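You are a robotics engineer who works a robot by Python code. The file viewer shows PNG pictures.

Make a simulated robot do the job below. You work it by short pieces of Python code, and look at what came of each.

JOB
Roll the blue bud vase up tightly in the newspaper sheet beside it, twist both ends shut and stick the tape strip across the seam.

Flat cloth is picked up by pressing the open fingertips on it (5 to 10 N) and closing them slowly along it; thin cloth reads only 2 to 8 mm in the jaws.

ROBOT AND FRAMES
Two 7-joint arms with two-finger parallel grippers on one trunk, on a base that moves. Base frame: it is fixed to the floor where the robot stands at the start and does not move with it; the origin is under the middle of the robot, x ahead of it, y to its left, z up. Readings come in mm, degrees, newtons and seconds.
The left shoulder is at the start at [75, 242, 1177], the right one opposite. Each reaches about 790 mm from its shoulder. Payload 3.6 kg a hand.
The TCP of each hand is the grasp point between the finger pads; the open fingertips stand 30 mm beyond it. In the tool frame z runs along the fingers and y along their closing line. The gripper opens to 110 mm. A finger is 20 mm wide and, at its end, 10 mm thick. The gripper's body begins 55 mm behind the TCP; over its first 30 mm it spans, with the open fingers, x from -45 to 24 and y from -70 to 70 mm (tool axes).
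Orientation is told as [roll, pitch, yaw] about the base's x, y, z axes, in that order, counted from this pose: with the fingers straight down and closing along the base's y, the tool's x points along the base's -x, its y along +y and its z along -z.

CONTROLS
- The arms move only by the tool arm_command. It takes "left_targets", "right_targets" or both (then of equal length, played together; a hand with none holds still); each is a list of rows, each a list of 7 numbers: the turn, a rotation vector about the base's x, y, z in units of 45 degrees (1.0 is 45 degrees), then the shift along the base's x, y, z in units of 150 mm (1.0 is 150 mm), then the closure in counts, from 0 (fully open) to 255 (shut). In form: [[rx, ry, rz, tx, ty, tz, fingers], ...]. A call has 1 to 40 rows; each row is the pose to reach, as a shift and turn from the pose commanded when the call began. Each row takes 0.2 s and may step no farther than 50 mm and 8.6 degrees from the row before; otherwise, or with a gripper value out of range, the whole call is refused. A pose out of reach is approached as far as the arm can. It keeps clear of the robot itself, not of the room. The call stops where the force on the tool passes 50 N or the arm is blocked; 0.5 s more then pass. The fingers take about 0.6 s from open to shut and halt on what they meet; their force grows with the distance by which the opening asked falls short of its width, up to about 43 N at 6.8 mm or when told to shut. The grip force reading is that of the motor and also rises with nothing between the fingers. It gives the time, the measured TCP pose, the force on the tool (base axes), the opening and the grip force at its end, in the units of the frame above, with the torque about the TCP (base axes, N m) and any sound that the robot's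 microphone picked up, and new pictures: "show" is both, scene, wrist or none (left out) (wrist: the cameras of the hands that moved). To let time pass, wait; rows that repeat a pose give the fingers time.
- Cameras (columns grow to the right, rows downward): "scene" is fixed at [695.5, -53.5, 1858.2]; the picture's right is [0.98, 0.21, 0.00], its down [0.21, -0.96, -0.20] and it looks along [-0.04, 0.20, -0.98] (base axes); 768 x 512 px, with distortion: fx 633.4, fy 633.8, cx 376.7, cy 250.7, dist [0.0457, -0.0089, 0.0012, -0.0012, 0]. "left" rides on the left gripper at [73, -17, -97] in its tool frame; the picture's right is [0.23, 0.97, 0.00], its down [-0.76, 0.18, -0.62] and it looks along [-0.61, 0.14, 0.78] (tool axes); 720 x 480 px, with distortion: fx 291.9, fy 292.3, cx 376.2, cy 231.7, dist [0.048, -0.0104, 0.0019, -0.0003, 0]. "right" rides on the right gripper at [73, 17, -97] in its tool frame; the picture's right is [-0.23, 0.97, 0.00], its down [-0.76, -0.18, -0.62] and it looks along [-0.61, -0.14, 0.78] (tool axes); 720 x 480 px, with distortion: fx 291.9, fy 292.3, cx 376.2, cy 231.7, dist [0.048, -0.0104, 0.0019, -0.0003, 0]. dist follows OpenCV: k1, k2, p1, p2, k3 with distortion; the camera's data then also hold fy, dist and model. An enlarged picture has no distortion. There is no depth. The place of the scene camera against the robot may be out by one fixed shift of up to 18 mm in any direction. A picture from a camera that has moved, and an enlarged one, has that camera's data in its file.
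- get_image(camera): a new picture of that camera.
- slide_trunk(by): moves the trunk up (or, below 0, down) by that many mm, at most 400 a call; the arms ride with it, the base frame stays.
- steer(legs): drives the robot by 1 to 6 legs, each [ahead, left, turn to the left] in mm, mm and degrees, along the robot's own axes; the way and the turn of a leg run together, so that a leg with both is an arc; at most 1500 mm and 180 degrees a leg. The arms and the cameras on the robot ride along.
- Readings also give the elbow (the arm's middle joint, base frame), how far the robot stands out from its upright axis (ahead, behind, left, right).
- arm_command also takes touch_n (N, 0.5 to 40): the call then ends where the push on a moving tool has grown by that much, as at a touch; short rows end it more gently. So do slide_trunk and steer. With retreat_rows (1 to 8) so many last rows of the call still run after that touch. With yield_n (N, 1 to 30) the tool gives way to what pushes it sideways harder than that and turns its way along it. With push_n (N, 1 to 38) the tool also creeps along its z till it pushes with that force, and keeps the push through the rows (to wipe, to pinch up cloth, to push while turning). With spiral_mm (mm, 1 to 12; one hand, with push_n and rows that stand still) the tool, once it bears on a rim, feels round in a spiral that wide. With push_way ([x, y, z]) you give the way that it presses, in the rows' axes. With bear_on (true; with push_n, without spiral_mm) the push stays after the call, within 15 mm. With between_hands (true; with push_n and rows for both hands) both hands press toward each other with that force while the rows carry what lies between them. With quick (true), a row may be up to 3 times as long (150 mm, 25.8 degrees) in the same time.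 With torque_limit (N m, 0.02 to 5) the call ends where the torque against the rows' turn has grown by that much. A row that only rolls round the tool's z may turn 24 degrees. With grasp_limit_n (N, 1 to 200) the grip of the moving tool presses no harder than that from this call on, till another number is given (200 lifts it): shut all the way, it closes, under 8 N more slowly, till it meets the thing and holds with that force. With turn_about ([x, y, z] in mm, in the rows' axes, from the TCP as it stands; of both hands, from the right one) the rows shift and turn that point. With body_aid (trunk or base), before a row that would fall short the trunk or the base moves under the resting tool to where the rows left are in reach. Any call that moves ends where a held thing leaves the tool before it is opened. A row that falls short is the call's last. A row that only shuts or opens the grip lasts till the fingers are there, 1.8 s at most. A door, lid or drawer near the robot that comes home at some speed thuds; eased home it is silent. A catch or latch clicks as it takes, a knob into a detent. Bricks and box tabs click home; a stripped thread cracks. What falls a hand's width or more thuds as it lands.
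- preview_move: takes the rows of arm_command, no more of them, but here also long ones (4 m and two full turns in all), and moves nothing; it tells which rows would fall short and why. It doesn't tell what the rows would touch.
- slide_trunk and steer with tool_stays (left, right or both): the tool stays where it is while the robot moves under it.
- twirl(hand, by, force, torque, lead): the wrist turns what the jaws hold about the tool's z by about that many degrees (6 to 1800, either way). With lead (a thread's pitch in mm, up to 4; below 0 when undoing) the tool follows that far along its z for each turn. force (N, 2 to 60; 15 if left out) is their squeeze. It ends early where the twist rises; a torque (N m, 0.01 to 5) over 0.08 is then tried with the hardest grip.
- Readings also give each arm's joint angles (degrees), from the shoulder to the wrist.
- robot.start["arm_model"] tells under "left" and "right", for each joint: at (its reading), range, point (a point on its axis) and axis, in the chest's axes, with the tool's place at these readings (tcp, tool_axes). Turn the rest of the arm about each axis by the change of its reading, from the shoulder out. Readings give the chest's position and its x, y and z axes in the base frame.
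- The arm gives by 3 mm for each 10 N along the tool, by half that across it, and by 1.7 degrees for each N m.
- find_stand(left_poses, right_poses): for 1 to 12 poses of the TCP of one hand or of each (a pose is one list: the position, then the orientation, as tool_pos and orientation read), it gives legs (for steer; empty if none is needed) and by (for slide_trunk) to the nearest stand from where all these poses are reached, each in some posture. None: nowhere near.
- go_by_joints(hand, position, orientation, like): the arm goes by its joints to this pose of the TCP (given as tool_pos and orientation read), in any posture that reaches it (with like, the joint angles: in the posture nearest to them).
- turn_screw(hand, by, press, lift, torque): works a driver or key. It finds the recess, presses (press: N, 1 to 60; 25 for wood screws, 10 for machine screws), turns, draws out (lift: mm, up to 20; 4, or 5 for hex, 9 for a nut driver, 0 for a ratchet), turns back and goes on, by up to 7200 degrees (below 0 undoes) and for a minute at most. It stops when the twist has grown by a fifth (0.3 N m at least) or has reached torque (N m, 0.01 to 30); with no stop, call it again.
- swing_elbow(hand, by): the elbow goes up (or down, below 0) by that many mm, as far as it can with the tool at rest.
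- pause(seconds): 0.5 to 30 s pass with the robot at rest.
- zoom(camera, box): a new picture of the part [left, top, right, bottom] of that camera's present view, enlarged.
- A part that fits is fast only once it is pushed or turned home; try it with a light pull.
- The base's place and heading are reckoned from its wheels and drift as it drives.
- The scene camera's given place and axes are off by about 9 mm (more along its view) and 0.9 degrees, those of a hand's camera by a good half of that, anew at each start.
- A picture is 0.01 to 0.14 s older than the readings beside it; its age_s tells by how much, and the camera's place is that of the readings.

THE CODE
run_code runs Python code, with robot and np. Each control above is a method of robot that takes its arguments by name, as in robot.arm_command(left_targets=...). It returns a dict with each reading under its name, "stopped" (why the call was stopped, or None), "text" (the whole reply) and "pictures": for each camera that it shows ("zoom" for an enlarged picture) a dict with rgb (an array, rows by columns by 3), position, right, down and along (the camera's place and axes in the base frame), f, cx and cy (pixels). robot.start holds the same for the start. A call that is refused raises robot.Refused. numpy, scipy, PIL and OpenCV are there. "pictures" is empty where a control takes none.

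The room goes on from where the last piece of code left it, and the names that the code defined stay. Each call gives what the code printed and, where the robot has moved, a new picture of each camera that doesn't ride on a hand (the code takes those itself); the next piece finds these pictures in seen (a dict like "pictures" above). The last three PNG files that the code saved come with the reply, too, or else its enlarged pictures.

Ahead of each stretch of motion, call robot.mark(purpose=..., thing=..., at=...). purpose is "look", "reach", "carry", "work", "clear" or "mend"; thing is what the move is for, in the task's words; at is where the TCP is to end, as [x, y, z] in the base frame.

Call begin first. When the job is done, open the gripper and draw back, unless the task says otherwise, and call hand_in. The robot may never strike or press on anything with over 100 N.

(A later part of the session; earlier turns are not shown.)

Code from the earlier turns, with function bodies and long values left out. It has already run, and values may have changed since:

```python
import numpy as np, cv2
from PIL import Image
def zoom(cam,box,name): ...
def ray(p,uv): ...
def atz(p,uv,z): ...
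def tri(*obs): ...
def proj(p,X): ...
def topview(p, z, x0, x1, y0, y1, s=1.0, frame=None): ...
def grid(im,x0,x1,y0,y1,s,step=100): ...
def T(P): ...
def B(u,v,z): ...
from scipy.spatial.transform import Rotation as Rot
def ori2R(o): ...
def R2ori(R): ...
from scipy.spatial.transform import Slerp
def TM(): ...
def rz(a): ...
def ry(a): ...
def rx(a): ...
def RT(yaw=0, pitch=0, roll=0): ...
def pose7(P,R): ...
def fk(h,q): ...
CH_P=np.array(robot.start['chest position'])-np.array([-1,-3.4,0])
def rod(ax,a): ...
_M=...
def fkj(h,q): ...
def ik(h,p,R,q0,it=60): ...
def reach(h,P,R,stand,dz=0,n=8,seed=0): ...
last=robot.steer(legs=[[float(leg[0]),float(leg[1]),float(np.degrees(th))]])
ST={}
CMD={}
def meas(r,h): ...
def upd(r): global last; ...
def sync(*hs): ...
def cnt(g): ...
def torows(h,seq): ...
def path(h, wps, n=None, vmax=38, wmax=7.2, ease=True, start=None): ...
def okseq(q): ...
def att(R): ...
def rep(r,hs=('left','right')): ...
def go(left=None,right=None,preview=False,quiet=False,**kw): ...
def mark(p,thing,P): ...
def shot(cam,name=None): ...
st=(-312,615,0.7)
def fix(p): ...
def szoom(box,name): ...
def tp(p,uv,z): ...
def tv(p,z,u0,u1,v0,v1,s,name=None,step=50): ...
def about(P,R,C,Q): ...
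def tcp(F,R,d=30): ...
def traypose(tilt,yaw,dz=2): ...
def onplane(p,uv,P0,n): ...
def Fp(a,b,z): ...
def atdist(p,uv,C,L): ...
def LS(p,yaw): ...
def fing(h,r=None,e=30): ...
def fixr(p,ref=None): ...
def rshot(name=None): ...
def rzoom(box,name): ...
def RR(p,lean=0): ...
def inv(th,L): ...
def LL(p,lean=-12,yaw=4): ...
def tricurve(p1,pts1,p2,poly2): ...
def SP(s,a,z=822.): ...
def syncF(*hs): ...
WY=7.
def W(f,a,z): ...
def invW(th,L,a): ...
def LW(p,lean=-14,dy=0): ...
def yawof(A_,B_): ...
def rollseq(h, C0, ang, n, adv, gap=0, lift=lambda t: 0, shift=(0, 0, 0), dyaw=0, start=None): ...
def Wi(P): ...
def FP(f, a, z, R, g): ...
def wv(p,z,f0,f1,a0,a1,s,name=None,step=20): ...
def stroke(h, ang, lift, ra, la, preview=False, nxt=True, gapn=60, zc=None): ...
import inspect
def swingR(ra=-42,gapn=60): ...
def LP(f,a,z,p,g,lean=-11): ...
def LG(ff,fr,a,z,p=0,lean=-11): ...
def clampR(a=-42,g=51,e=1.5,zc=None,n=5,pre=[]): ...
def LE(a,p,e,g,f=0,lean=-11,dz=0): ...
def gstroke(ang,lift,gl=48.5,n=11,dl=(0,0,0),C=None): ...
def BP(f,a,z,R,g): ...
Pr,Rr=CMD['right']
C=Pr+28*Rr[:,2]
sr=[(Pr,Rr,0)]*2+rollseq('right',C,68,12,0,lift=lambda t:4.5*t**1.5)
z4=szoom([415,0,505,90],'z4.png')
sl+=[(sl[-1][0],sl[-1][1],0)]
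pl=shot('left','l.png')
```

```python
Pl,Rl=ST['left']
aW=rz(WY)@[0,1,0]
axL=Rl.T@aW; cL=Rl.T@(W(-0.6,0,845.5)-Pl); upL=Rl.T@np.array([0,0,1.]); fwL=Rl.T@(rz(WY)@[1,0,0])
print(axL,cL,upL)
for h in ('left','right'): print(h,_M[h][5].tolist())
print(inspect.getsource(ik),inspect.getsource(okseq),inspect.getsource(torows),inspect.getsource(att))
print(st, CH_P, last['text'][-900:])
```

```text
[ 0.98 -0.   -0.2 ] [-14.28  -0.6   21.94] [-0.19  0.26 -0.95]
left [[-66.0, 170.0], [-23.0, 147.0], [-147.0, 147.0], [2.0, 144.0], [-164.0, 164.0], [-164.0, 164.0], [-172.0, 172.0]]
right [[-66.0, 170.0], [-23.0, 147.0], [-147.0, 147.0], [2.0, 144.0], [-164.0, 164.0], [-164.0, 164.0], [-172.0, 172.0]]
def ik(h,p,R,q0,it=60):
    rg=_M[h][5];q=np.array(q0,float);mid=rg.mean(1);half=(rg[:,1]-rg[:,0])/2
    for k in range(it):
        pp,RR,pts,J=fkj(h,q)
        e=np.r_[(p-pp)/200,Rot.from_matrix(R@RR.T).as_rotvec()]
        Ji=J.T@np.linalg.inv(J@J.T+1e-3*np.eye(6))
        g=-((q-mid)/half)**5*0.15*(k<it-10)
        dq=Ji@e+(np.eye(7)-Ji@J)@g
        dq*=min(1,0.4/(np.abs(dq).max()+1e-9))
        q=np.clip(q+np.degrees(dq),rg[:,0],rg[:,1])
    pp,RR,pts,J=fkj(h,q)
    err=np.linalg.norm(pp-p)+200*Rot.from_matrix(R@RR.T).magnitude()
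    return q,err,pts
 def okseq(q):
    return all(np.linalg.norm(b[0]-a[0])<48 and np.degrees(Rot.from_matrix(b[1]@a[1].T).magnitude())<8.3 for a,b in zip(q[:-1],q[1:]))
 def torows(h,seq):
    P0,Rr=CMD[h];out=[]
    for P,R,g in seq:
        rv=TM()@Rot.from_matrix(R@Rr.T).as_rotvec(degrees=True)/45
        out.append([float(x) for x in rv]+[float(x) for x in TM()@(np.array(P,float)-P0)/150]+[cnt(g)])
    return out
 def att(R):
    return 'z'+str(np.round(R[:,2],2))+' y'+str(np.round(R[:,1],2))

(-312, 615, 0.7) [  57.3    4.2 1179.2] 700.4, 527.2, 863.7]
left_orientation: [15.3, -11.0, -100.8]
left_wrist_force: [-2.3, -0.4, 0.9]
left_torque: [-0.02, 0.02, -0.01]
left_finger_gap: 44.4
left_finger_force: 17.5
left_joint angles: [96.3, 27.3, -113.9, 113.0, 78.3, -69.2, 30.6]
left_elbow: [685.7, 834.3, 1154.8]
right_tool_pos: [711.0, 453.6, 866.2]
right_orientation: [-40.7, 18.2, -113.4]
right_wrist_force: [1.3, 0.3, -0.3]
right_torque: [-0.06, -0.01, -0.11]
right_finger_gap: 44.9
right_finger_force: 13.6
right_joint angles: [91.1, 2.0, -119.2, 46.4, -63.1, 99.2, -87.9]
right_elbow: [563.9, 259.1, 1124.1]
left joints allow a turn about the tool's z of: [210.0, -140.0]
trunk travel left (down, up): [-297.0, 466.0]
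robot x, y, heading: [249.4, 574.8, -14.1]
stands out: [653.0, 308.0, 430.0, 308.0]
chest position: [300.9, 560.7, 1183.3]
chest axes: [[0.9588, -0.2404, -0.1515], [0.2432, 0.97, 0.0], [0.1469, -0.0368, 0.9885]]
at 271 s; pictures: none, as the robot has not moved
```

```python
def LH(C,psi,rho,tilt=0):
    # holder pose: axis point a=0 at C, +a along yaw psi, roll turned forward by rho from the way it was picked up
    Q=rz(psi)@rx(tilt)@ry(rho)@rz(-WY);R=Q@Rl0
    return np.array(C,float)-R@cL,R
Rl0=Rl.copy()
def TW(z,phi):
    z=np.array(z,float);z/=np.linalg.norm(z);x=np.array([0,0,1.])-z[2]*z;x/=np.linalg.norm(x)
    return np.c_[x,np.cross(z,x),z]@rz(phi)
for C,psi in [((200,620,1020),-5),((200,600,1020),5),((180,620,1030),-20)]:
    a=rz(psi)@[0,1,0]
    print('C',C,psi)
    for rho in (-20,15,55): print('  L',rho,reach('left',*LH(C,psi,rho),st,n=4)[:1])
    for rho in (-20,15,55): print('  L2',rho,reach('left',*LH(C,psi-180,rho),st,n=6)[:1])
    for phi in (0,90,180,270):
        print('  R',phi,[x[:2] for x in reach('right',np.array(C)-150*a,TW(a,phi),st,n=6)[:3:2]])
```

```text
C (200, 620, 1020) -5
  L -20 [(29, [94, 25, -82, 115, 85, -97, 21], [401.0, 66.0, 1188.0])]
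  L 15 [(35, [98, 16, -80, 84, 129, -109, 7], [518.0, 54.0, 1225.0])]
  L 55 []
  L2 -20 []
  L2 15 [(19, [118, -4, -109, 69, -105, 108, -62], [506.0, -57.0, 1225.0])]
  L2 55 [(27, [109, 4, -99, 104, 98, -116, -133], [375.0, -44.0, 1177.0])]
  R 0 [(47, [53, 55, -56, 97, -38, 58, -109]), (47, [42, 49, -39, 97, -54, 64, -100])]
  R 90 [(47, [65, 58, -73, 97, -24, 56, -28]), (47, [65, 58, -73, 97, -24, 56, -28])]
  R 180 [(47, [81, 59, -95, 97, -8, 56, 49])]
  R 270 [(39, [91, 58, -108, 97, 0, 57, 132])]
C (200, 600, 1020) 5
  L -20 [(32, [99, 18, -88, 112, 87, -102, 38], [391.0, 26.0, 1188.0])]
  L 15 [(37, [98, 14, -80, 85, 126, -107, 19], [508.0, 35.0, 1225.0])]
  L 55 []
  L2 -20 []
  L2 15 [(16, [101, -7, -84, 61, 137, -137, -147], [515.0, -77.0, 1225.0])]
  L2 55 [(19, [110, -4, -101, 94, 106, -120, -124], [384.0, -87.0, 1177.0])]
  R 0 [(58, [55, 45, -48, 78, -56, 86, -114]), (56, [59, 47, -55, 78, -50, 84, -116])]
  R 90 [(66, [74, 51, -80, 78, -31, 80, -36]), (63, [49, 40, -35, 78, -68, 92, -20])]
  R 180 [(66, [74, 51, -81, 78, -30, 80, 53]), (12, [41, 22, -5, 78, 152, -115, -32])]
  R 270 [(40, [89, 51, -105, 78, -14, 80, 132])]
C (180, 620, 1030) -20
  L -20 [(26, [90, 29, -76, 118, 88, -92, 1], [402.0, 93.0, 1198.0])]
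  L 15 [(30, [100, 16, -81, 85, 134, -111, -5], [512.0, 51.0, 1235.0])]
  L 55 []
  L2 -20 []
  L2 15 [(23, [119, 0, -105, 79, -108, 108, -70], [472.0, -53.0, 1235.0])]
  L2 55 [(28, [130, 5, -116, 115, -136, 81, -12], [349.0, -7.0, 1187.0])]
  R 0 [(21, [36, 66, -47, 123, -27, 25, -103]), (21, [89, 71, -109, 123, -134, -29, 37])]
  R 90 [(21, [94, 70, -115, 123, -129, -31, 124]), (21, [26, 61, -34, 123, -46, 29, 2])]
  R 180 [(21, [82, 71, -101, 123, -140, -27, -138]), (21, [82, 71, -101, 123, -140, -27, -138])]
  R 270 [(21, [89, 71, -110, 123, -134, -29, -53]), (21, [84, 71, -104, 123, 28, 28, 116])]
at 271 s; pictures: none, as the robot has not moved
```

```python
for C,psi,tilt in [((180,630,990),-175,15),((170,640,980),-172,22),((150,640,990),-175,15)]:
    a=rz(psi)@rx(tilt)@[0,1,0]
    print('C',C,psi,a.round(2))
    for rho in (-10,15,45,65): print('  L2',rho,[x[:2] for x in reach('left',*LH(C,psi,rho,tilt),st,n=8) if x[1][5]<0][:1])
    for phi in (-55,90,290):
        print('  R',phi,[x[:2] for x in reach('right',np.array(C)+150*a,TW(-a,phi),st,n=6) if x[1][5]>0][:3:2])
```

```text
C (180, 630, 990) -175 [ 0.08 -0.96  0.26]
  L2 -10 [(11, [90, 1, -71, 57, 153, -144, -155])]
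  L2 15 [(24, [90, 10, -74, 86, 125, -125, -148])]
  L2 45 [(35, [102, 12, -94, 107, 98, -109, -127])]
  L2 65 [(29, [107, 6, -106, 114, 87, -117, -103])]
  R -55 [(24, [57, 47, -47, 92, -71, 78, -148]), (23, [58, 47, -48, 92, -70, 78, -149])]
  R 90 [(52, [82, 54, -84, 92, -41, 65, -16]), (52, [53, 44, -40, 92, -77, 83, -2])]
  R 290 [(10, [54, 44, -40, 92, -77, 82, -162]), (10, [53, 43, -38, 92, -79, 84, -162])]
C (170, 640, 980) -172 [ 0.13 -0.92  0.37]
  L2 -10 [(17, [83, 7, -64, 69, 146, -138, -155])]
  L2 15 [(25, [85, 16, -70, 95, 119, -119, -147])]
  L2 45 [(30, [100, 17, -93, 114, 92, -105, -122])]
  L2 65 [(25, [105, 9, -106, 119, 83, -117, -95])]
  R -55 [(28, [66, 46, -54, 93, -74, 79, -144]), (27, [68, 48, -59, 93, -71, 77, -145])]
  R 90 [(51, [86, 51, -84, 93, -50, 67, -8]), (51, [59, 42, -44, 93, -84, 86, 2])]
  R 290 [(14, [62, 44, -49, 93, -79, 82, -158]), (13, [64, 45, -52, 93, -76, 81, -159])]
C (150, 640, 990) -175 [ 0.08 -0.96  0.26]
  L2 -10 [(11, [90, 7, -74, 71, 153, -138, -152])]
  L2 15 [(28, [92, 14, -77, 95, 127, -121, -144])]
  L2 45 [(29, [105, 13, -96, 115, 100, -109, -121])]
  L2 65 [(24, [112, 5, -109, 120, 91, -118, -95])]
  R -55 [(29, [53, 49, -44, 101, -72, 74, -143]), (28, [55, 50, -48, 101, -68, 72, -144])]
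  R 90 [(43, [81, 57, -84, 101, -40, 59, -13]), (43, [46, 43, -32, 101, -83, 82, 4])]
  R 290 [(15, [50, 47, -40, 101, -75, 77, -157]), (15, [49, 46, -38, 101, -78, 78, -157])]
at 271 s; pictures: none, as the robot has not moved
```

```python
C1=np.array([170,640,980.]);psi1,tilt1=-172,22
a1=rz(psi1)@rx(tilt1)@[0,1,0]
sync('right')
P,R=CMD['right']
s0=[(P+[0,0,1],R,51),(P-5*R[:,2]+[0,0,2],R,58),(P-22*R[:,2]+[0,0,2],R,64)]
Rg=TW(-a1,-75)
Rm=Slerp([0,1],Rot.from_matrix([R,Rg]))(0.3).as_matrix()
sr=s0+path('right',[((195,530,975),Rm,75),(C1+255*a1,Rg,95)],start=s0[-1],n=24)
C0=CMD['left'][0]+CMD['left'][1]@cL
wp=[(*LH(C0+[2,-2,30],5,2,0),0),(*LH((158,652,945),-45,10,8),0),(*LH((168,642,975),-110,12,18),0),(*LH(C1,psi1,8,tilt1),0)]
sl=[(*CMD['left'],0)]*8+path('left',wp,n=32)
print(okseq([(*CMD['left'],0)]+sl),okseq([(*CMD['right'],0)]+sr),len(sl),len(sr))
for k in range(6,40,4):
    p,R_,_=sl[k];c=p+R_@cL;a_=R_@axL;q,Rq,_=sr[min(k,len(sr)-1)]
    print(k,(c-140*a_).round(),(c+150*a_).round(),'tipsR',(q+30*Rq[:,2]).round())
pv=go(left=sl,right=sr,preview=True)
```

```text
True True 40 27
6 [160. 529. 844.] [124. 817. 846.] tipsR [172. 583. 906.]
10 [142. 524. 888.] [151. 814. 895.] tipsR [184. 544. 952.]
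14 [100. 528. 912.] [210. 795. 939.] tipsR [191. 507. 992.]
18 [ 57. 557. 926.] [267. 753. 968.] tipsR [ 197.  474. 1028.]
22 [ 31. 608. 932.] [303. 687. 996.] tipsR [ 199.  449. 1053.]
26 [ 36. 669. 933.] [ 307.  613. 1017.] tipsR [ 199.  433. 1064.]
30 [ 64. 722. 933.] [ 282.  555. 1025.] tipsR [ 199.  433. 1064.]
34 [104. 754. 931.] [ 241.  519. 1031.] tipsR [ 199.  433. 1064.]
38 [143. 767. 928.] [ 199.  504. 1035.] tipsR [ 199.  433. 1064.]
preview: right hand would fall short: row 38, 39, 40 (row 38: joint 7 at its end (1 is at the shoulder); short by 3.0 mm and 2.0 degrees; another posture of the arm reaches the last pose; with body_aid the robot looks for a place from which the rows are in reach)
at 271 s; pictures: scene
```

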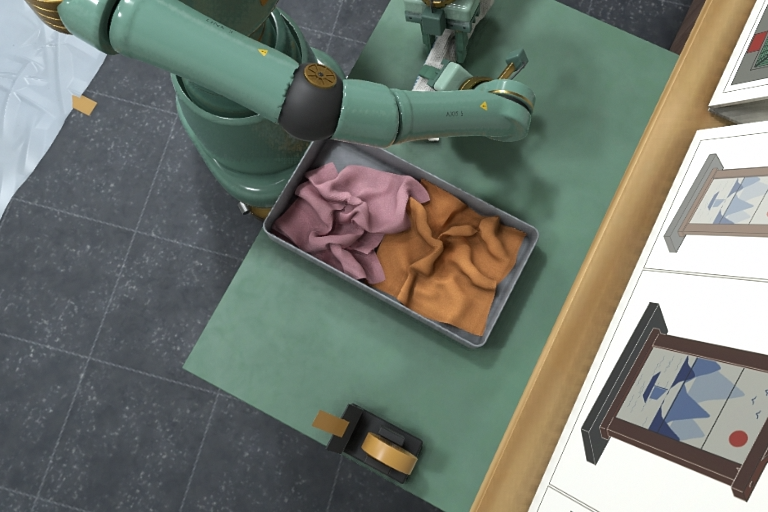

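```python
Rg=TW(-a1,-62)
Rm=Slerp([0,1],Rot.from_matrix([R,Rg]))(0.3).as_matrix()
sr=s0+path('right',[((195,530,980),Rm,75),(C1+255*a1,Rg,95)],start=s0[-1],n=22)
sl=[(*CMD['left'],0)]*9+path('left',wp,n=31)
print(okseq([(*CMD['left'],0)]+sl),okseq([(*CMD['right'],0)]+sr))
mark('carry','blue bud vase',sl[-1][0])
if okseq([(*CMD['left'],0)]+sl) and 'every row' in go(left=sl,right=sr,preview=True)['text']: r=go(left=sl,right=sr)
pr=rshot('r.png');pl=shot('left','l.png');z2=szoom([380,0,560,180],'z2.png')
```

```text
True True
preview: every row is in reach
t 279.5 stopped: None
left [ 171.9  628.3 1002.5] z[-0.1  -0.2  -0.98] y[-0.99 -0.09  0.12] F [-0.1  0.2 -1.5] M [ 0.01 -0.02 -0.02] gap 44.4 gf 17.3 q [91, 16, -78, 88, 127, -111, -158]
right [ 203.   405.8 1076.4] z[-0.13  0.91 -0.38] y[0.42 0.4  0.82] F [ 0.4  0.5 -0.9] M [ 0.    0.   -0.03] gap 94.9 gf 0.0 q [94, 58, -90, 84, -48, 84, -172]
  > left joints allow a turn about the tool's z of: [40.0, -360.0]
  > right joints allow a turn about the tool's z of: [360.0, 0.0]
at 280 s; pictures: scene, r.png, l.png, z2.png
```

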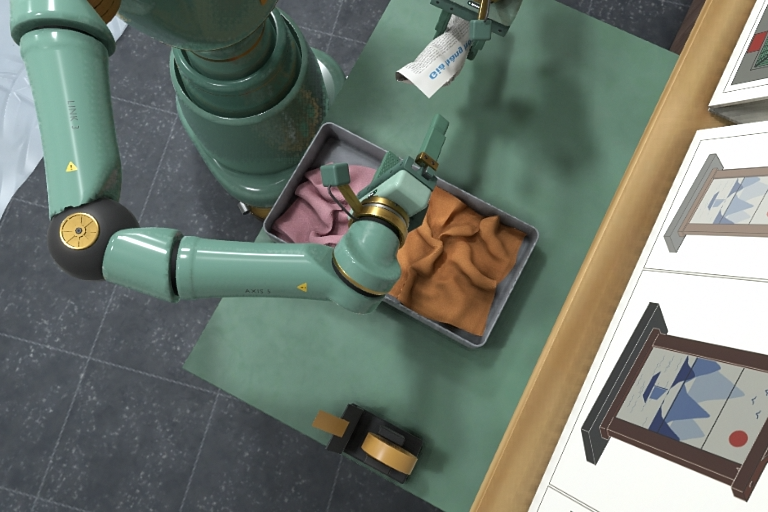

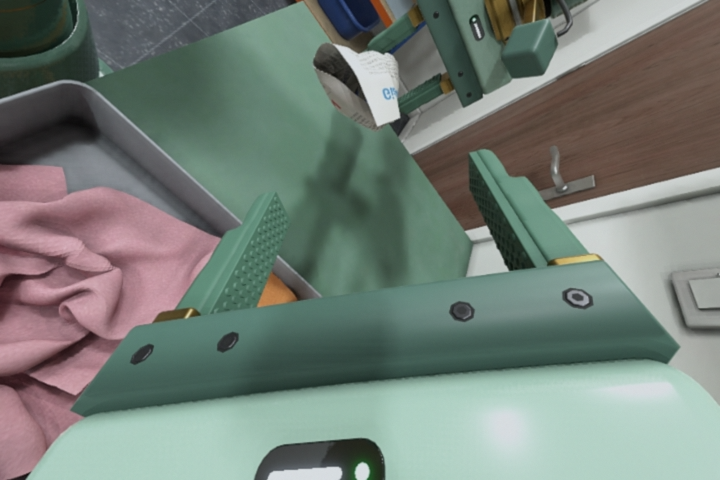

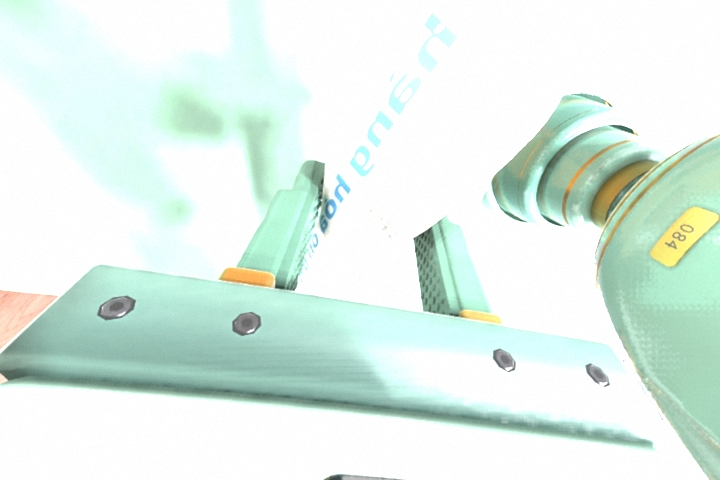

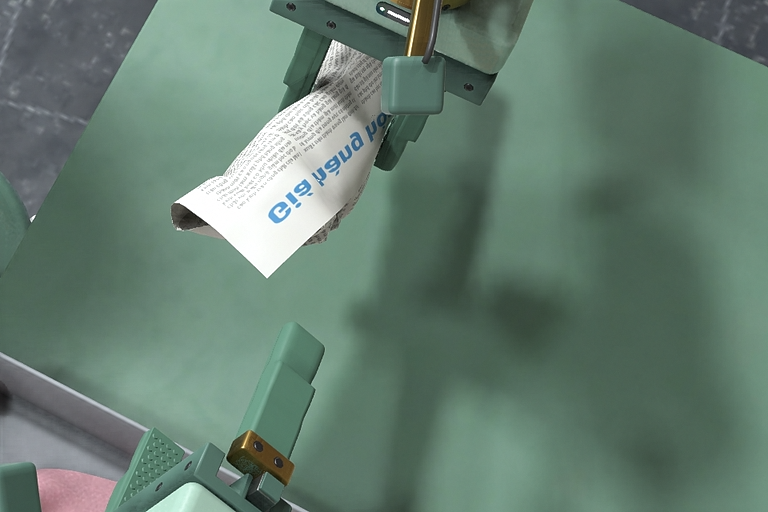

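```python
z5=rzoom([290,15,440,145],'z5.png');z4=szoom([385,10,485,110],'z4.png')
```

```text
at 280 s; pictures: z5.png, z4.png
```

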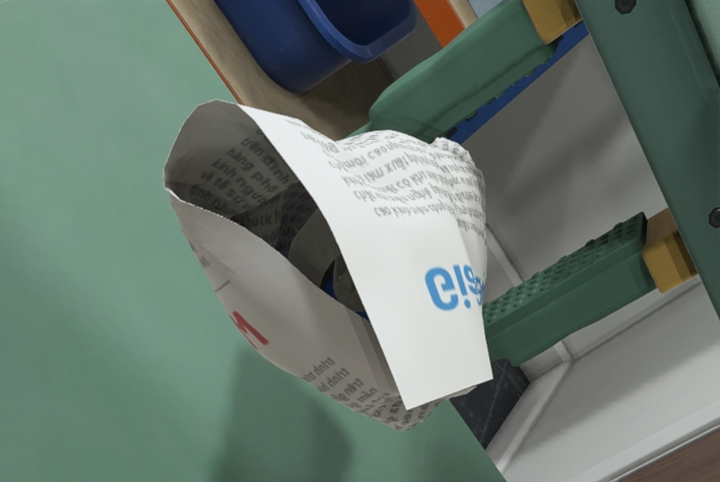

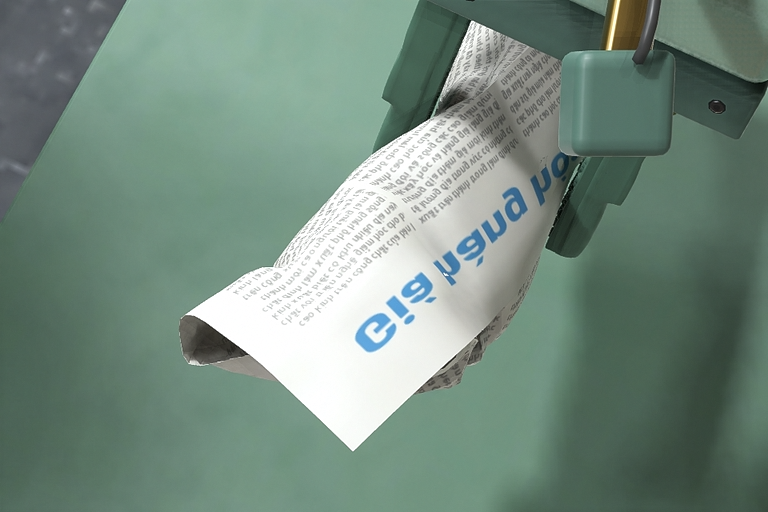

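```python
def RF():
    P,R=ST['left'];return P+R@cL,np.c_[R@fwL,R@axL,R@upL]
def Ri(X):
    C,M=RF();return (M.T@(np.array(X,float)-C)).round(1)
def Rw(f,a,z):
    C,M=RF();return C+M@[f,a,z]
print(RF())
for nm,a,b in [('corner',(407,409),(352,450)),('foldtop',(222,100),(183,318)),('foldbot',(167,187),(188,364)),('lump',(405,430),(425,392)),('lump2',(440,405),(482,358)),('G',(435,290),(360,345)),('fingertipF',(372,110),(375,150))]:
    X,e=tri((z5,a),(z4,b));print(nm,Ri(T(X)),e)
def onp(p,uv,aa):
    C,M=RF();o,d=ray(p,uv);o=T(o);d=TM().T@d
    t=((C+aa*M[:,1]-o)@M[:,1])/(d@M[:,1]);return Ri(o+t*d)
print('cam',Ri(T(z5['position'])))
for uv in [(335,290),(325,280),(360,317)]: print(uv,onp(z5,uv,68))
for uv in [(167,187),(200,205),(260,240),(320,290),(370,335),(395,385)]: print(uv,[onp(z5,uv,aa)[[0,2]].tolist() for aa in (100,120,140)])
for uv in [(222,100),(270,135),(320,205),(365,310),(407,409)]: print('top',uv,[onp(z5,uv,aa)[[0,2]].tolist() for aa in (120,140,150)])
P,R=ST['right'];C,M=RF();print('R tips',Ri(P+30*R[:,2]),'y',M.T@R[:,1],'x',M.T@R[:,0])
```

```text
(array([168.76, 637.94, 978.38]), array([[-0.97,  0.13, -0.18],
       [-0.19, -0.92,  0.35],
       [-0.12,  0.37,  0.92]]))
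corner [  2.3 156.8  11.4] [3.5, 3.5]
foldtop [ 55.1 131.3  22.4] [4.0, 4.0]
foldbot [ 54.5 128.2   4.6] [3.7, 3.7]
lump [ -8.6 114.8  -2.3] [4.8, 4.8]
lump2 [-17.8  96.5   0.3] [1.6, 1.6]
G [  7.4 131.1  24.4] [3.6, 3.6]
fingertipF [27.1 53.2 28.3] [0.1, 0.1]
cam [ 43.  352.7  60.1]
(335, 290) [11.  68.  -3.8]
(325, 280) [14.2 68.  -3.7]
(360, 317) [ 2.7 68.  -4.6]
(167, 187) [[52.2, -3.9], [51.5, 1.2], [50.8, 6.2]]
(200, 205) [[45.4, -2.2], [45.2, 2.7], [45.0, 7.6]]
(260, 240) [[32.3, 0.6], [33.2, 5.3], [34.0, 10.0]]
(320, 290) [[17.0, 1.2], [19.1, 5.9], [21.1, 10.6]]
(370, 335) [[3.2, 1.3], [6.4, 5.9], [9.5, 10.6]]
(395, 385) [[-7.8, -3.2], [-3.8, 1.8], [0.2, 6.8]]
top (222, 100) [[51.8, 19.1], [51.0, 22.6], [50.6, 24.3]]
top (270, 135) [[42.1, 20.4], [42.2, 23.8], [42.2, 25.5]]
top (320, 205) [[28.3, 17.5], [29.6, 21.1], [30.2, 23.0]]
top (365, 310) [[10.1, 8.9], [13.0, 13.3], [14.4, 15.5]]
top (407, 409) [[-8.9, -0.2], [-4.4, 4.9], [-2.2, 7.5]]
R tips [ -1.8 224.3   2.5] y [-0.58 -0.01  0.81] x [0.81 0.   0.58]
at 280 s; pictures: none, as the robot has not moved
```

```python
C,M=RF();aa=M[:,1]
Rg=TW(-aa,-58)
Pp=tcp(Rw(15,107,9),Rg)
sr=path('right',[(tcp(Rw(13,170,8),Rg),Rg,70),(Pp,Rg,58)],n=8)
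mark('reach','newspaper sheet',Pp)
if 'every row' in go(right=sr,preview=True)['text']: r=go(right=sr,grasp_limit_n=30)
pr=rshot('r.png');z4=szoom([385,10,485,110],'z4.png')
```

```text
preview: every row is in reach
t 281.7 stopped: None
right [ 169.1  513.1 1037. ] z[-0.14  0.92 -0.38] y[0.48 0.4  0.78] F [ 0.5 -0.9 -0.2] M [0.03 0.02 0.  ] gap 57.7 gf 0.1 q [88, 52, -89, 98, -47, 61, -154]
  > right joints allow a turn about the tool's z of: [360.0, -20.0]
at 282 s; pictures: scene, r.png, z4.png
```

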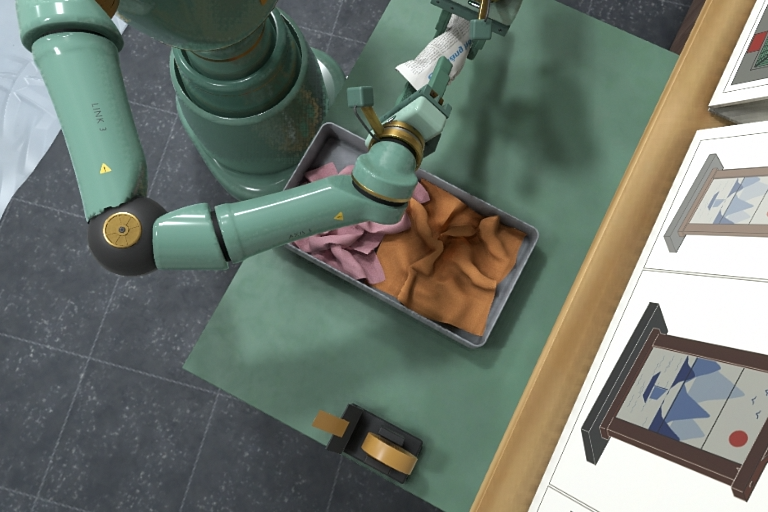

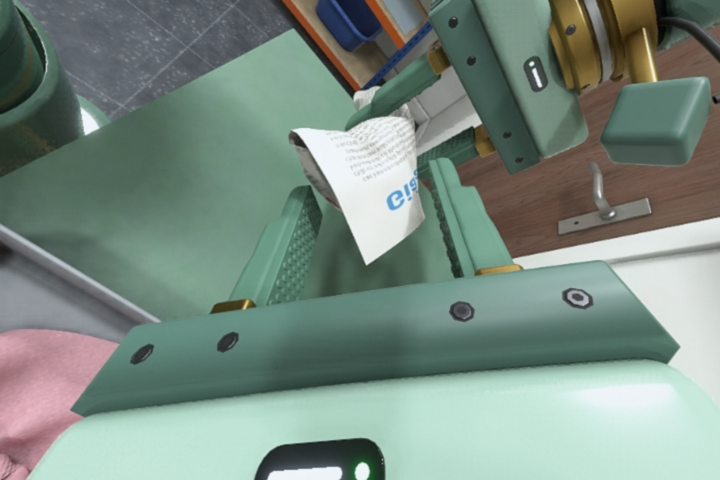

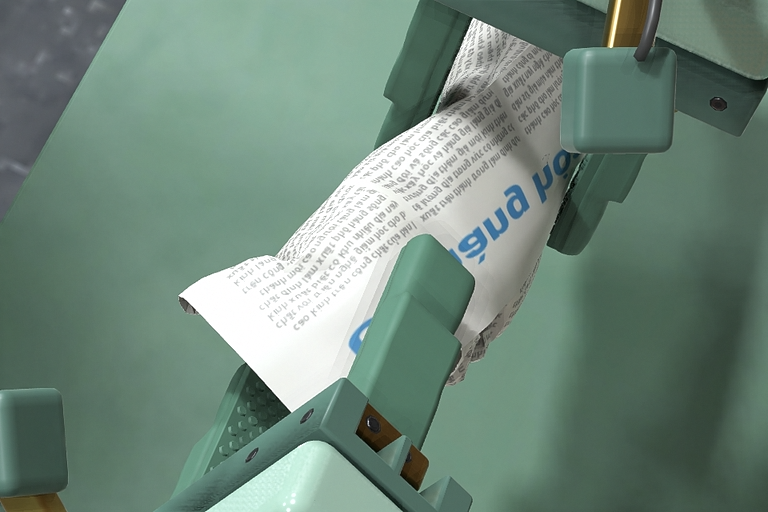

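```python
P,R=CMD['right']
mark('work','newspaper sheet',P)
r=go(right=[(P,R,0)],grasp_limit_n=30)
rep(last,('left',))
pr=rshot('r.png');z4=szoom([385,10,485,110],'z4.png');z5=rzoom([250,60,490,300],'z5.png')
```

```text
t 284.2 stopped: None
right [ 169.1  512.8 1037.2] z[-0.13  0.92 -0.38] y[0.48 0.39 0.78] F [0.1 0.  1. ] M [ 0.05  0.03 -0.05] gap 1.8 gf 25.8 q [88, 52, -89, 98, -47, 60, -154]
  > right joints allow a turn about the tool's z of: [360.0, -20.0]
t 284.2 stopped: None
left [ 171.9  628.4 1002.6] z[-0.1  -0.19 -0.98] y[-0.99 -0.09  0.12] F [-0.3 -0.5 -1.6] M [ 0.02 -0.03 -0.06] gap 44.4 gf 17.5 q [91, 16, -78, 88, 127, -111, -159]
  > right joints allow a turn about the tool's z of: [360.0, -20.0]
at 284 s; pictures: scene, r.png, z4.png, z5.png
```

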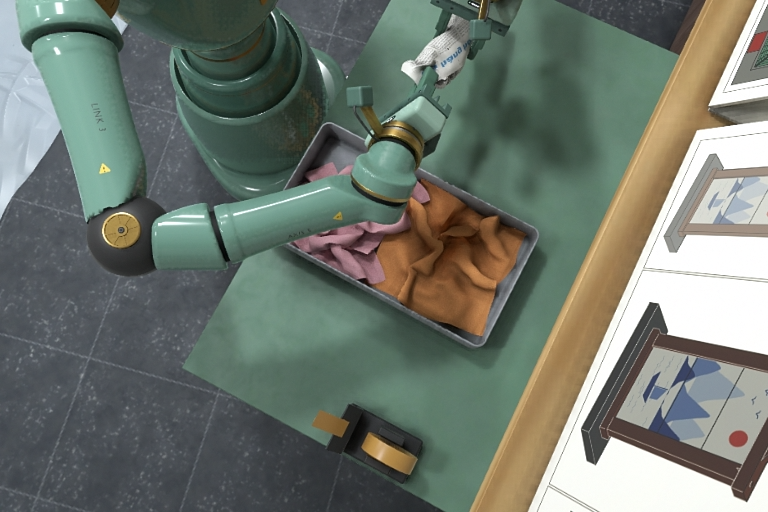

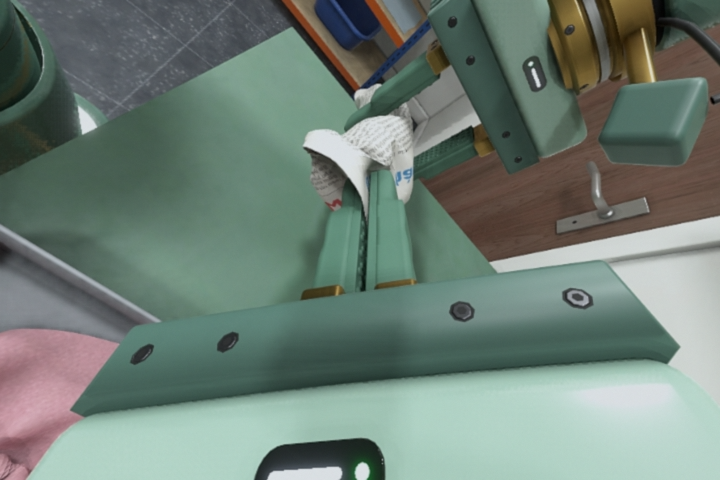

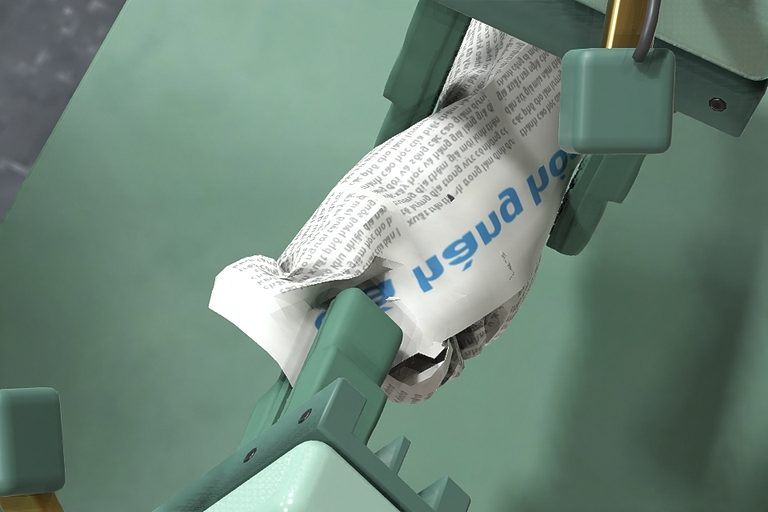

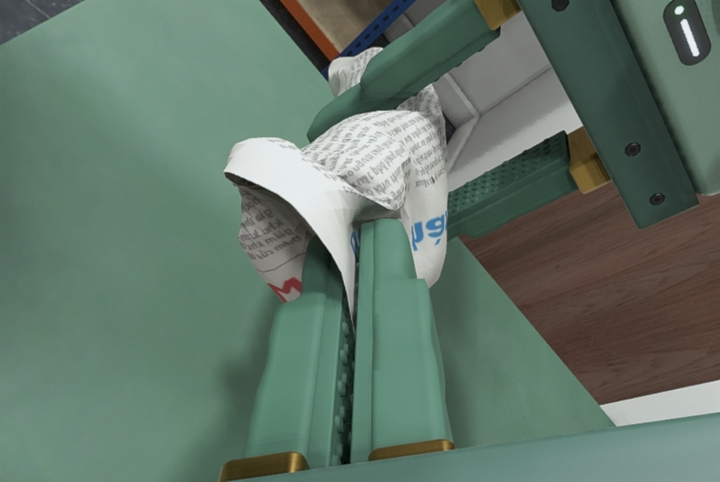

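```python
z5=rzoom([295,120,415,240],'z5.png');z4=szoom([405,40,460,95],'z4.png')
a=z5['rgb'].astype(float);Image.fromarray(np.clip(255*(a/255)**0.6,0,255).astype('uint8')).save('z5g.png')
```

```text
at 284 s; pictures: z5.png, z4.png, z5g.png
```

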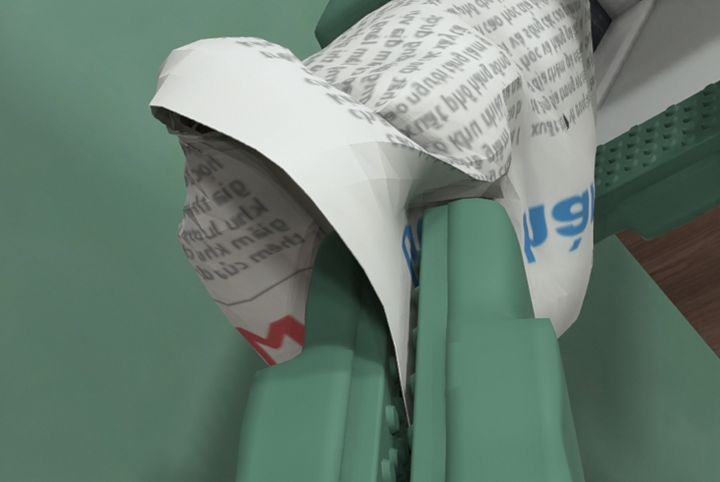

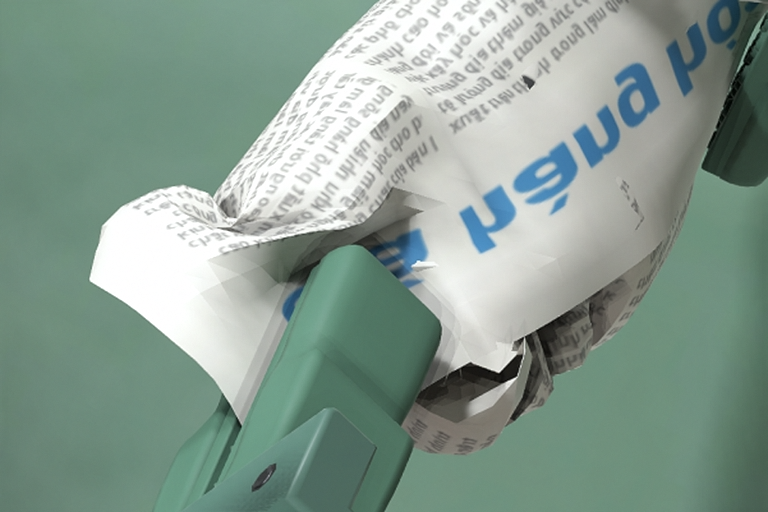

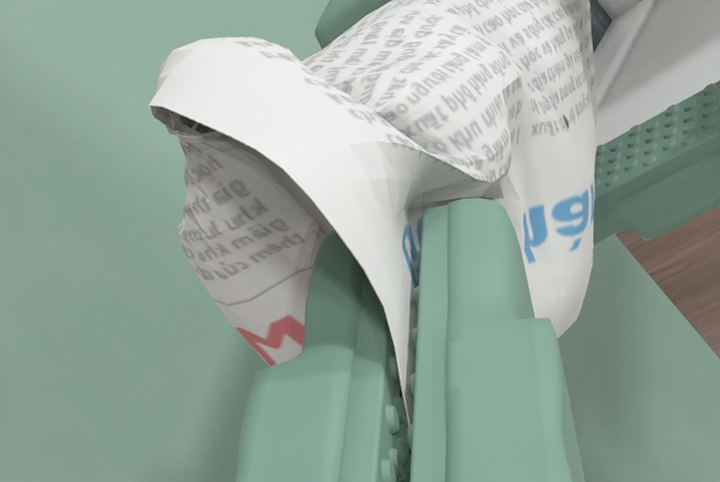

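```python
def twist(dphi,tip_to,n=None,sgn=1,ease=0.2):
    P,R=CMD['right'];t0=P+30*R[:,2];t1=np.array(tip_to,float)
    n=n or int(np.ceil(abs(dphi)/7.4));out=[]
    for k in range(1,n+1):
        t=k/n;t=(1-ease)*t+ease*(0.5-0.5*np.cos(np.pi*t))
        Rk=R@rz(dphi*t);out.append((tcp(t0+(t1-t0)*t,Rk),Rk,0))
    return out
sr=twist(100,Rw(3,101,2))
mark('work','newspaper sheet',sr[-1][0])
if 'every row' in go(right=sr,preview=True)['text']: r=go(right=sr)
rep(last,('left',))
def Fr(h): return (RF()[1].T@(TM().T@np.array(last[h+'_wrist_force']))).round(1),(RF()[1].T@(TM().T@np.array(last[h+'_torque']))).round(3)
print(Fr('right'),Fr('left'))
z4=szoom([385,10,485,110],'z4.png');z5=rzoom([250,60,490,300],'z5.png')
```

```text
preview: every row is in reach
t 287.6 stopped: None
right [ 180.7  519.2 1030.2] z[-0.14  0.92 -0.37] y[ 0.77 -0.13 -0.62] F [-1.3  1.1  0.5] M [ 0.04 -0.09  0.05] gap 1.8 gf 26.3 q [101, 48, -108, 94, -29, 57, -67]
  > right joints allow a turn about the tool's z of: [270.0, -120.0]
t 287.6 stopped: None
left [ 172.   628.1 1003. ] z[-0.1  -0.19 -0.98] y[-0.99 -0.09  0.12] F [ 0.6 -1.3 -1.9] M [ 0.    0.03 -0.01] gap 44.4 gf 17.0 q [91, 16, -78, 88, 127, -111, -158]
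  > right joints allow a turn about the tool's z of: [270.0, -120.0]
(array([ 1. , -1. ,  1.1]), array([-0.02,  0.11,  0.01])) (array([-0.1,  0.6, -2.3]), array([-0.01, -0.03,  0.  ]))
at 288 s; pictures: scene, z4.png, z5.png
```

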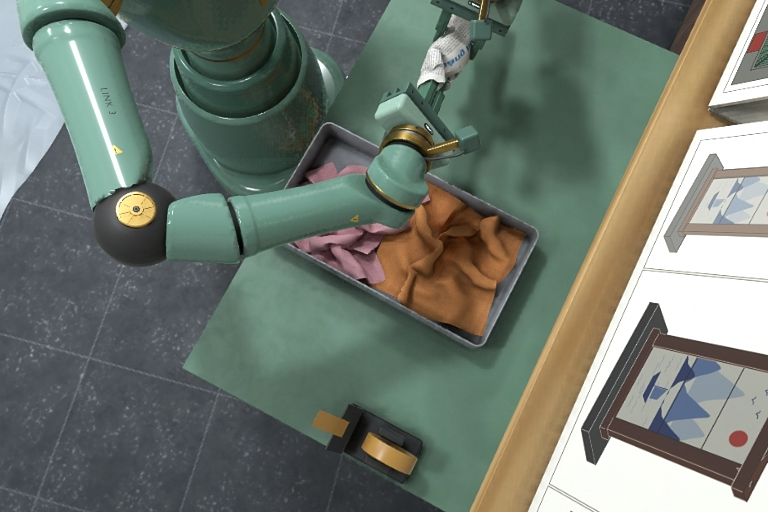

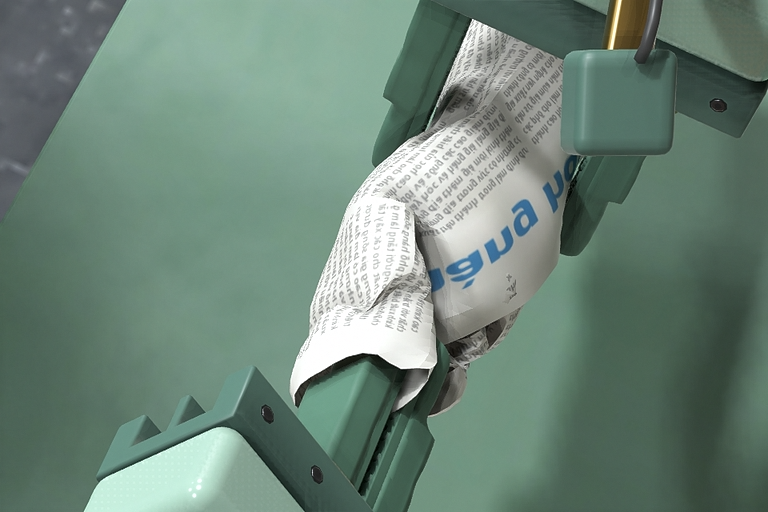

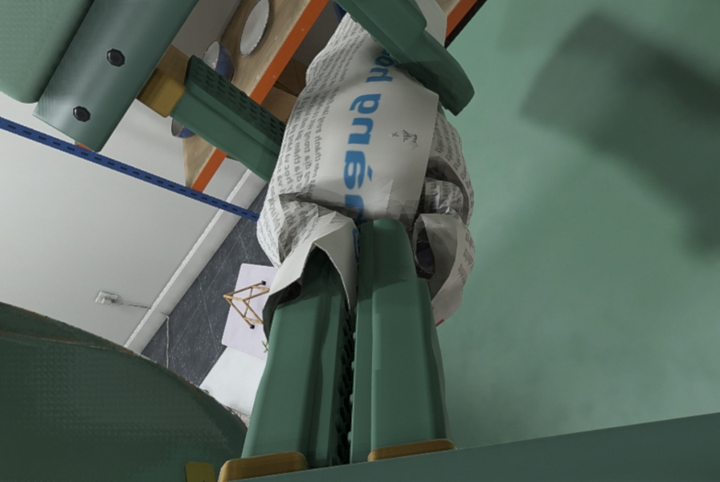

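```python
sr=twist(110,Rw(0,96,0))
mark('work','newspaper sheet',sr[-1][0])
if 'every row' in go(right=sr,preview=True)['text']: r=go(right=sr)
print(Fr('right'),Fr('left'),last['left_finger_gap'])
z4=szoom([385,10,485,110],'z4.png');z5=rzoom([250,60,490,300],'z5.png')
```

```text
preview: every row is in reach
t 291.0 stopped: None
right [ 183.5  523.2 1025.8] z[-0.13  0.92 -0.37] y[-0.85 -0.29 -0.44] F [-2.1  3.  -0.6] M [ 0.08 -0.14  0.19] gap 1.8 gf 26.1 q [114, 43, -128, 94, -9, 55, 29]
  > right joints allow a turn about the tool's z of: [160.0, -230.0]
(array([ 1.6, -3.2,  0.9]), array([-0.07,  0.21,  0.11])) (array([-1.8,  3.8, -3.1]), array([ 0.11, -0.11,  0.11])) 44.4
at 291 s; pictures: scene, z4.png, z5.png
```

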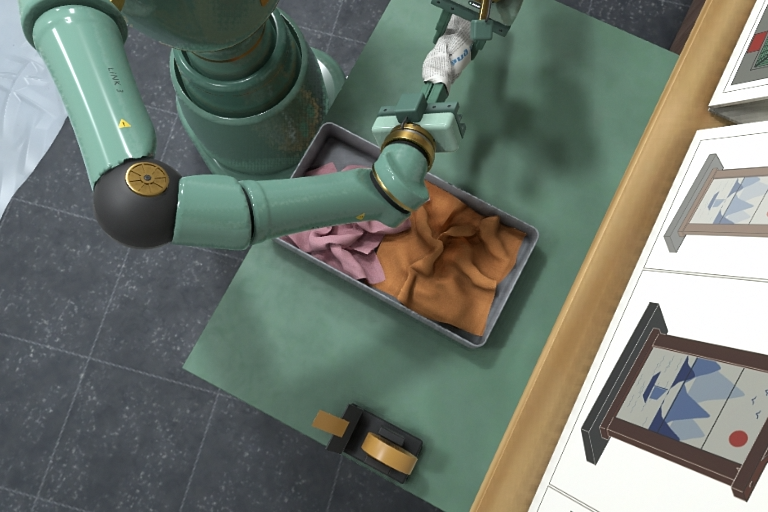

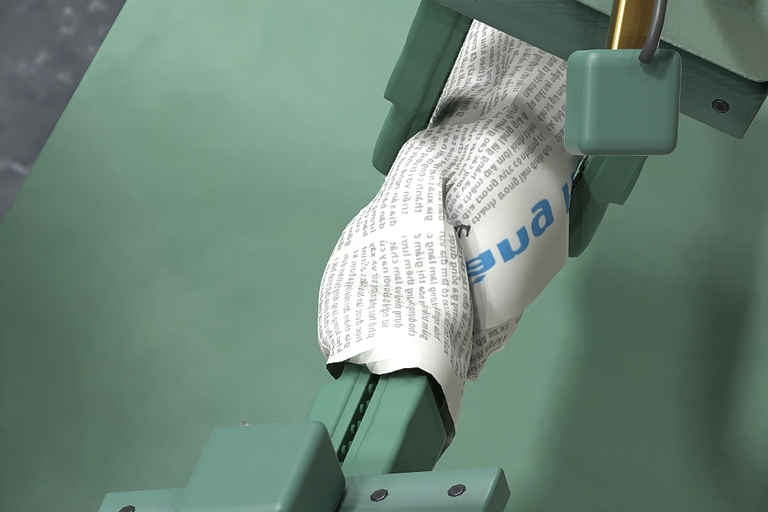

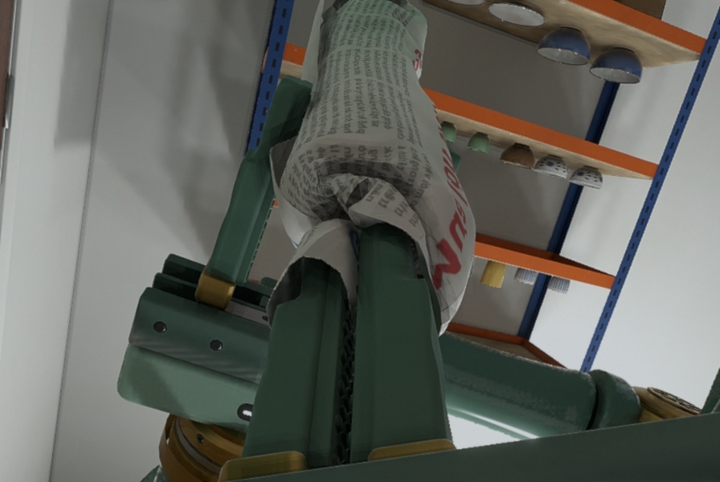

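```python
sr=twist(80,Rw(0,94,0))
mark('work','newspaper sheet',sr[-1][0])
if 'every row' in go(right=sr,preview=True)['text']: r=go(right=sr)
print(Fr('right'),Fr('left'),last['left_finger_gap'])
z4=szoom([385,10,485,110],'z4.png');z5=rzoom([250,60,490,300],'z5.png')
```

```text
preview: every row is in reach
t 293.7 stopped: None
right [ 184.4  525.2 1025.8] z[-0.13  0.92 -0.38] y[-0.65  0.21  0.73] F [-2.9  3.7  0. ] M [ 0.05 -0.12  0.17] gap 1.8 gf 25.7 q [115, 41, -130, 94, -7, 55, 108]
  > right joints allow a turn about the tool's z of: [80.0, -310.0]
(array([ 2.2, -3.8,  1.8]), array([-0.05,  0.18,  0.1 ])) (array([-2.9,  3.9, -0.8]), array([ 0.09, -0.13,  0.14])) 44.4
at 294 s; pictures: scene, z4.png, z5.png
```

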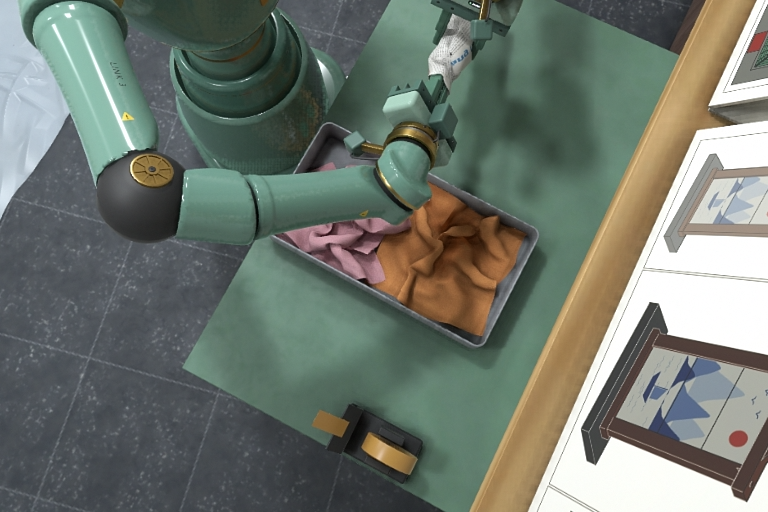

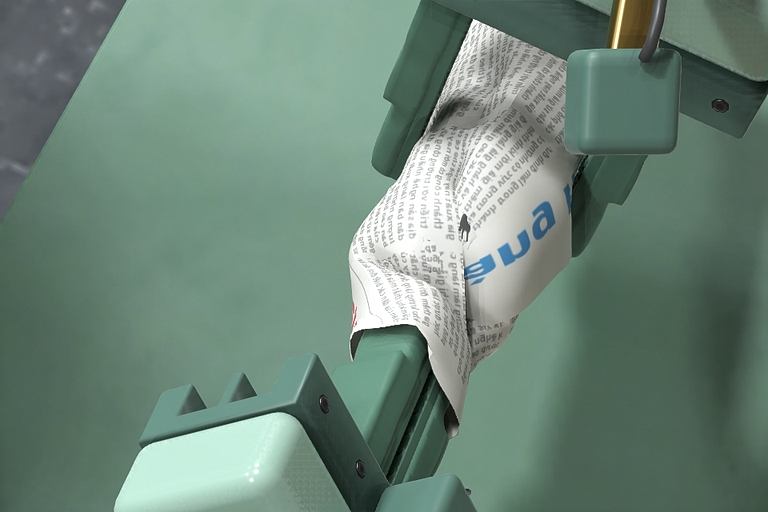

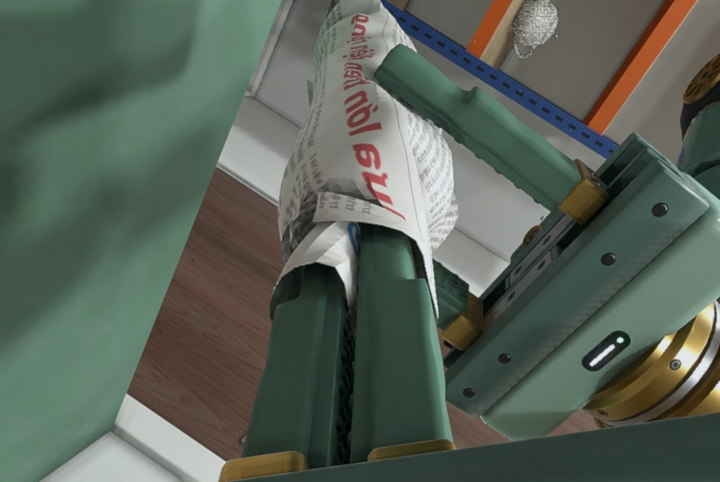

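```python
sr=twist(65,Rw(0,94,0))
mark('work','newspaper sheet',sr[-1][0])
if 'every row' in go(right=sr,preview=True)['text']: r=go(right=sr)
print(Fr('right'),Fr('left'),last['left_finger_gap'])
z4=szoom([385,10,485,110],'z4.png');z5=rzoom([250,60,490,300],'z5.png')
```

```text
preview: every row is in reach
t 295.9 stopped: None
right [ 183.5  527.  1026.3] z[-0.14  0.91 -0.38] y[0.4  0.4  0.82] F [-3.7  6.8  0.2] M [ 0.01 -0.16  0.17] gap 1.8 gf 25.5 q [119, 37, -138, 93, 2, 57, 165]
  > right joints allow a turn about the tool's z of: [10.0, -360.0]
(array([ 2.2, -6.6,  3.3]), array([0.  , 0.21, 0.1 ])) (array([-2.6,  8. , -2.3]), array([ 0.04, -0.11,  0.26])) 44.6
at 296 s; pictures: scene, z4.png, z5.png
```

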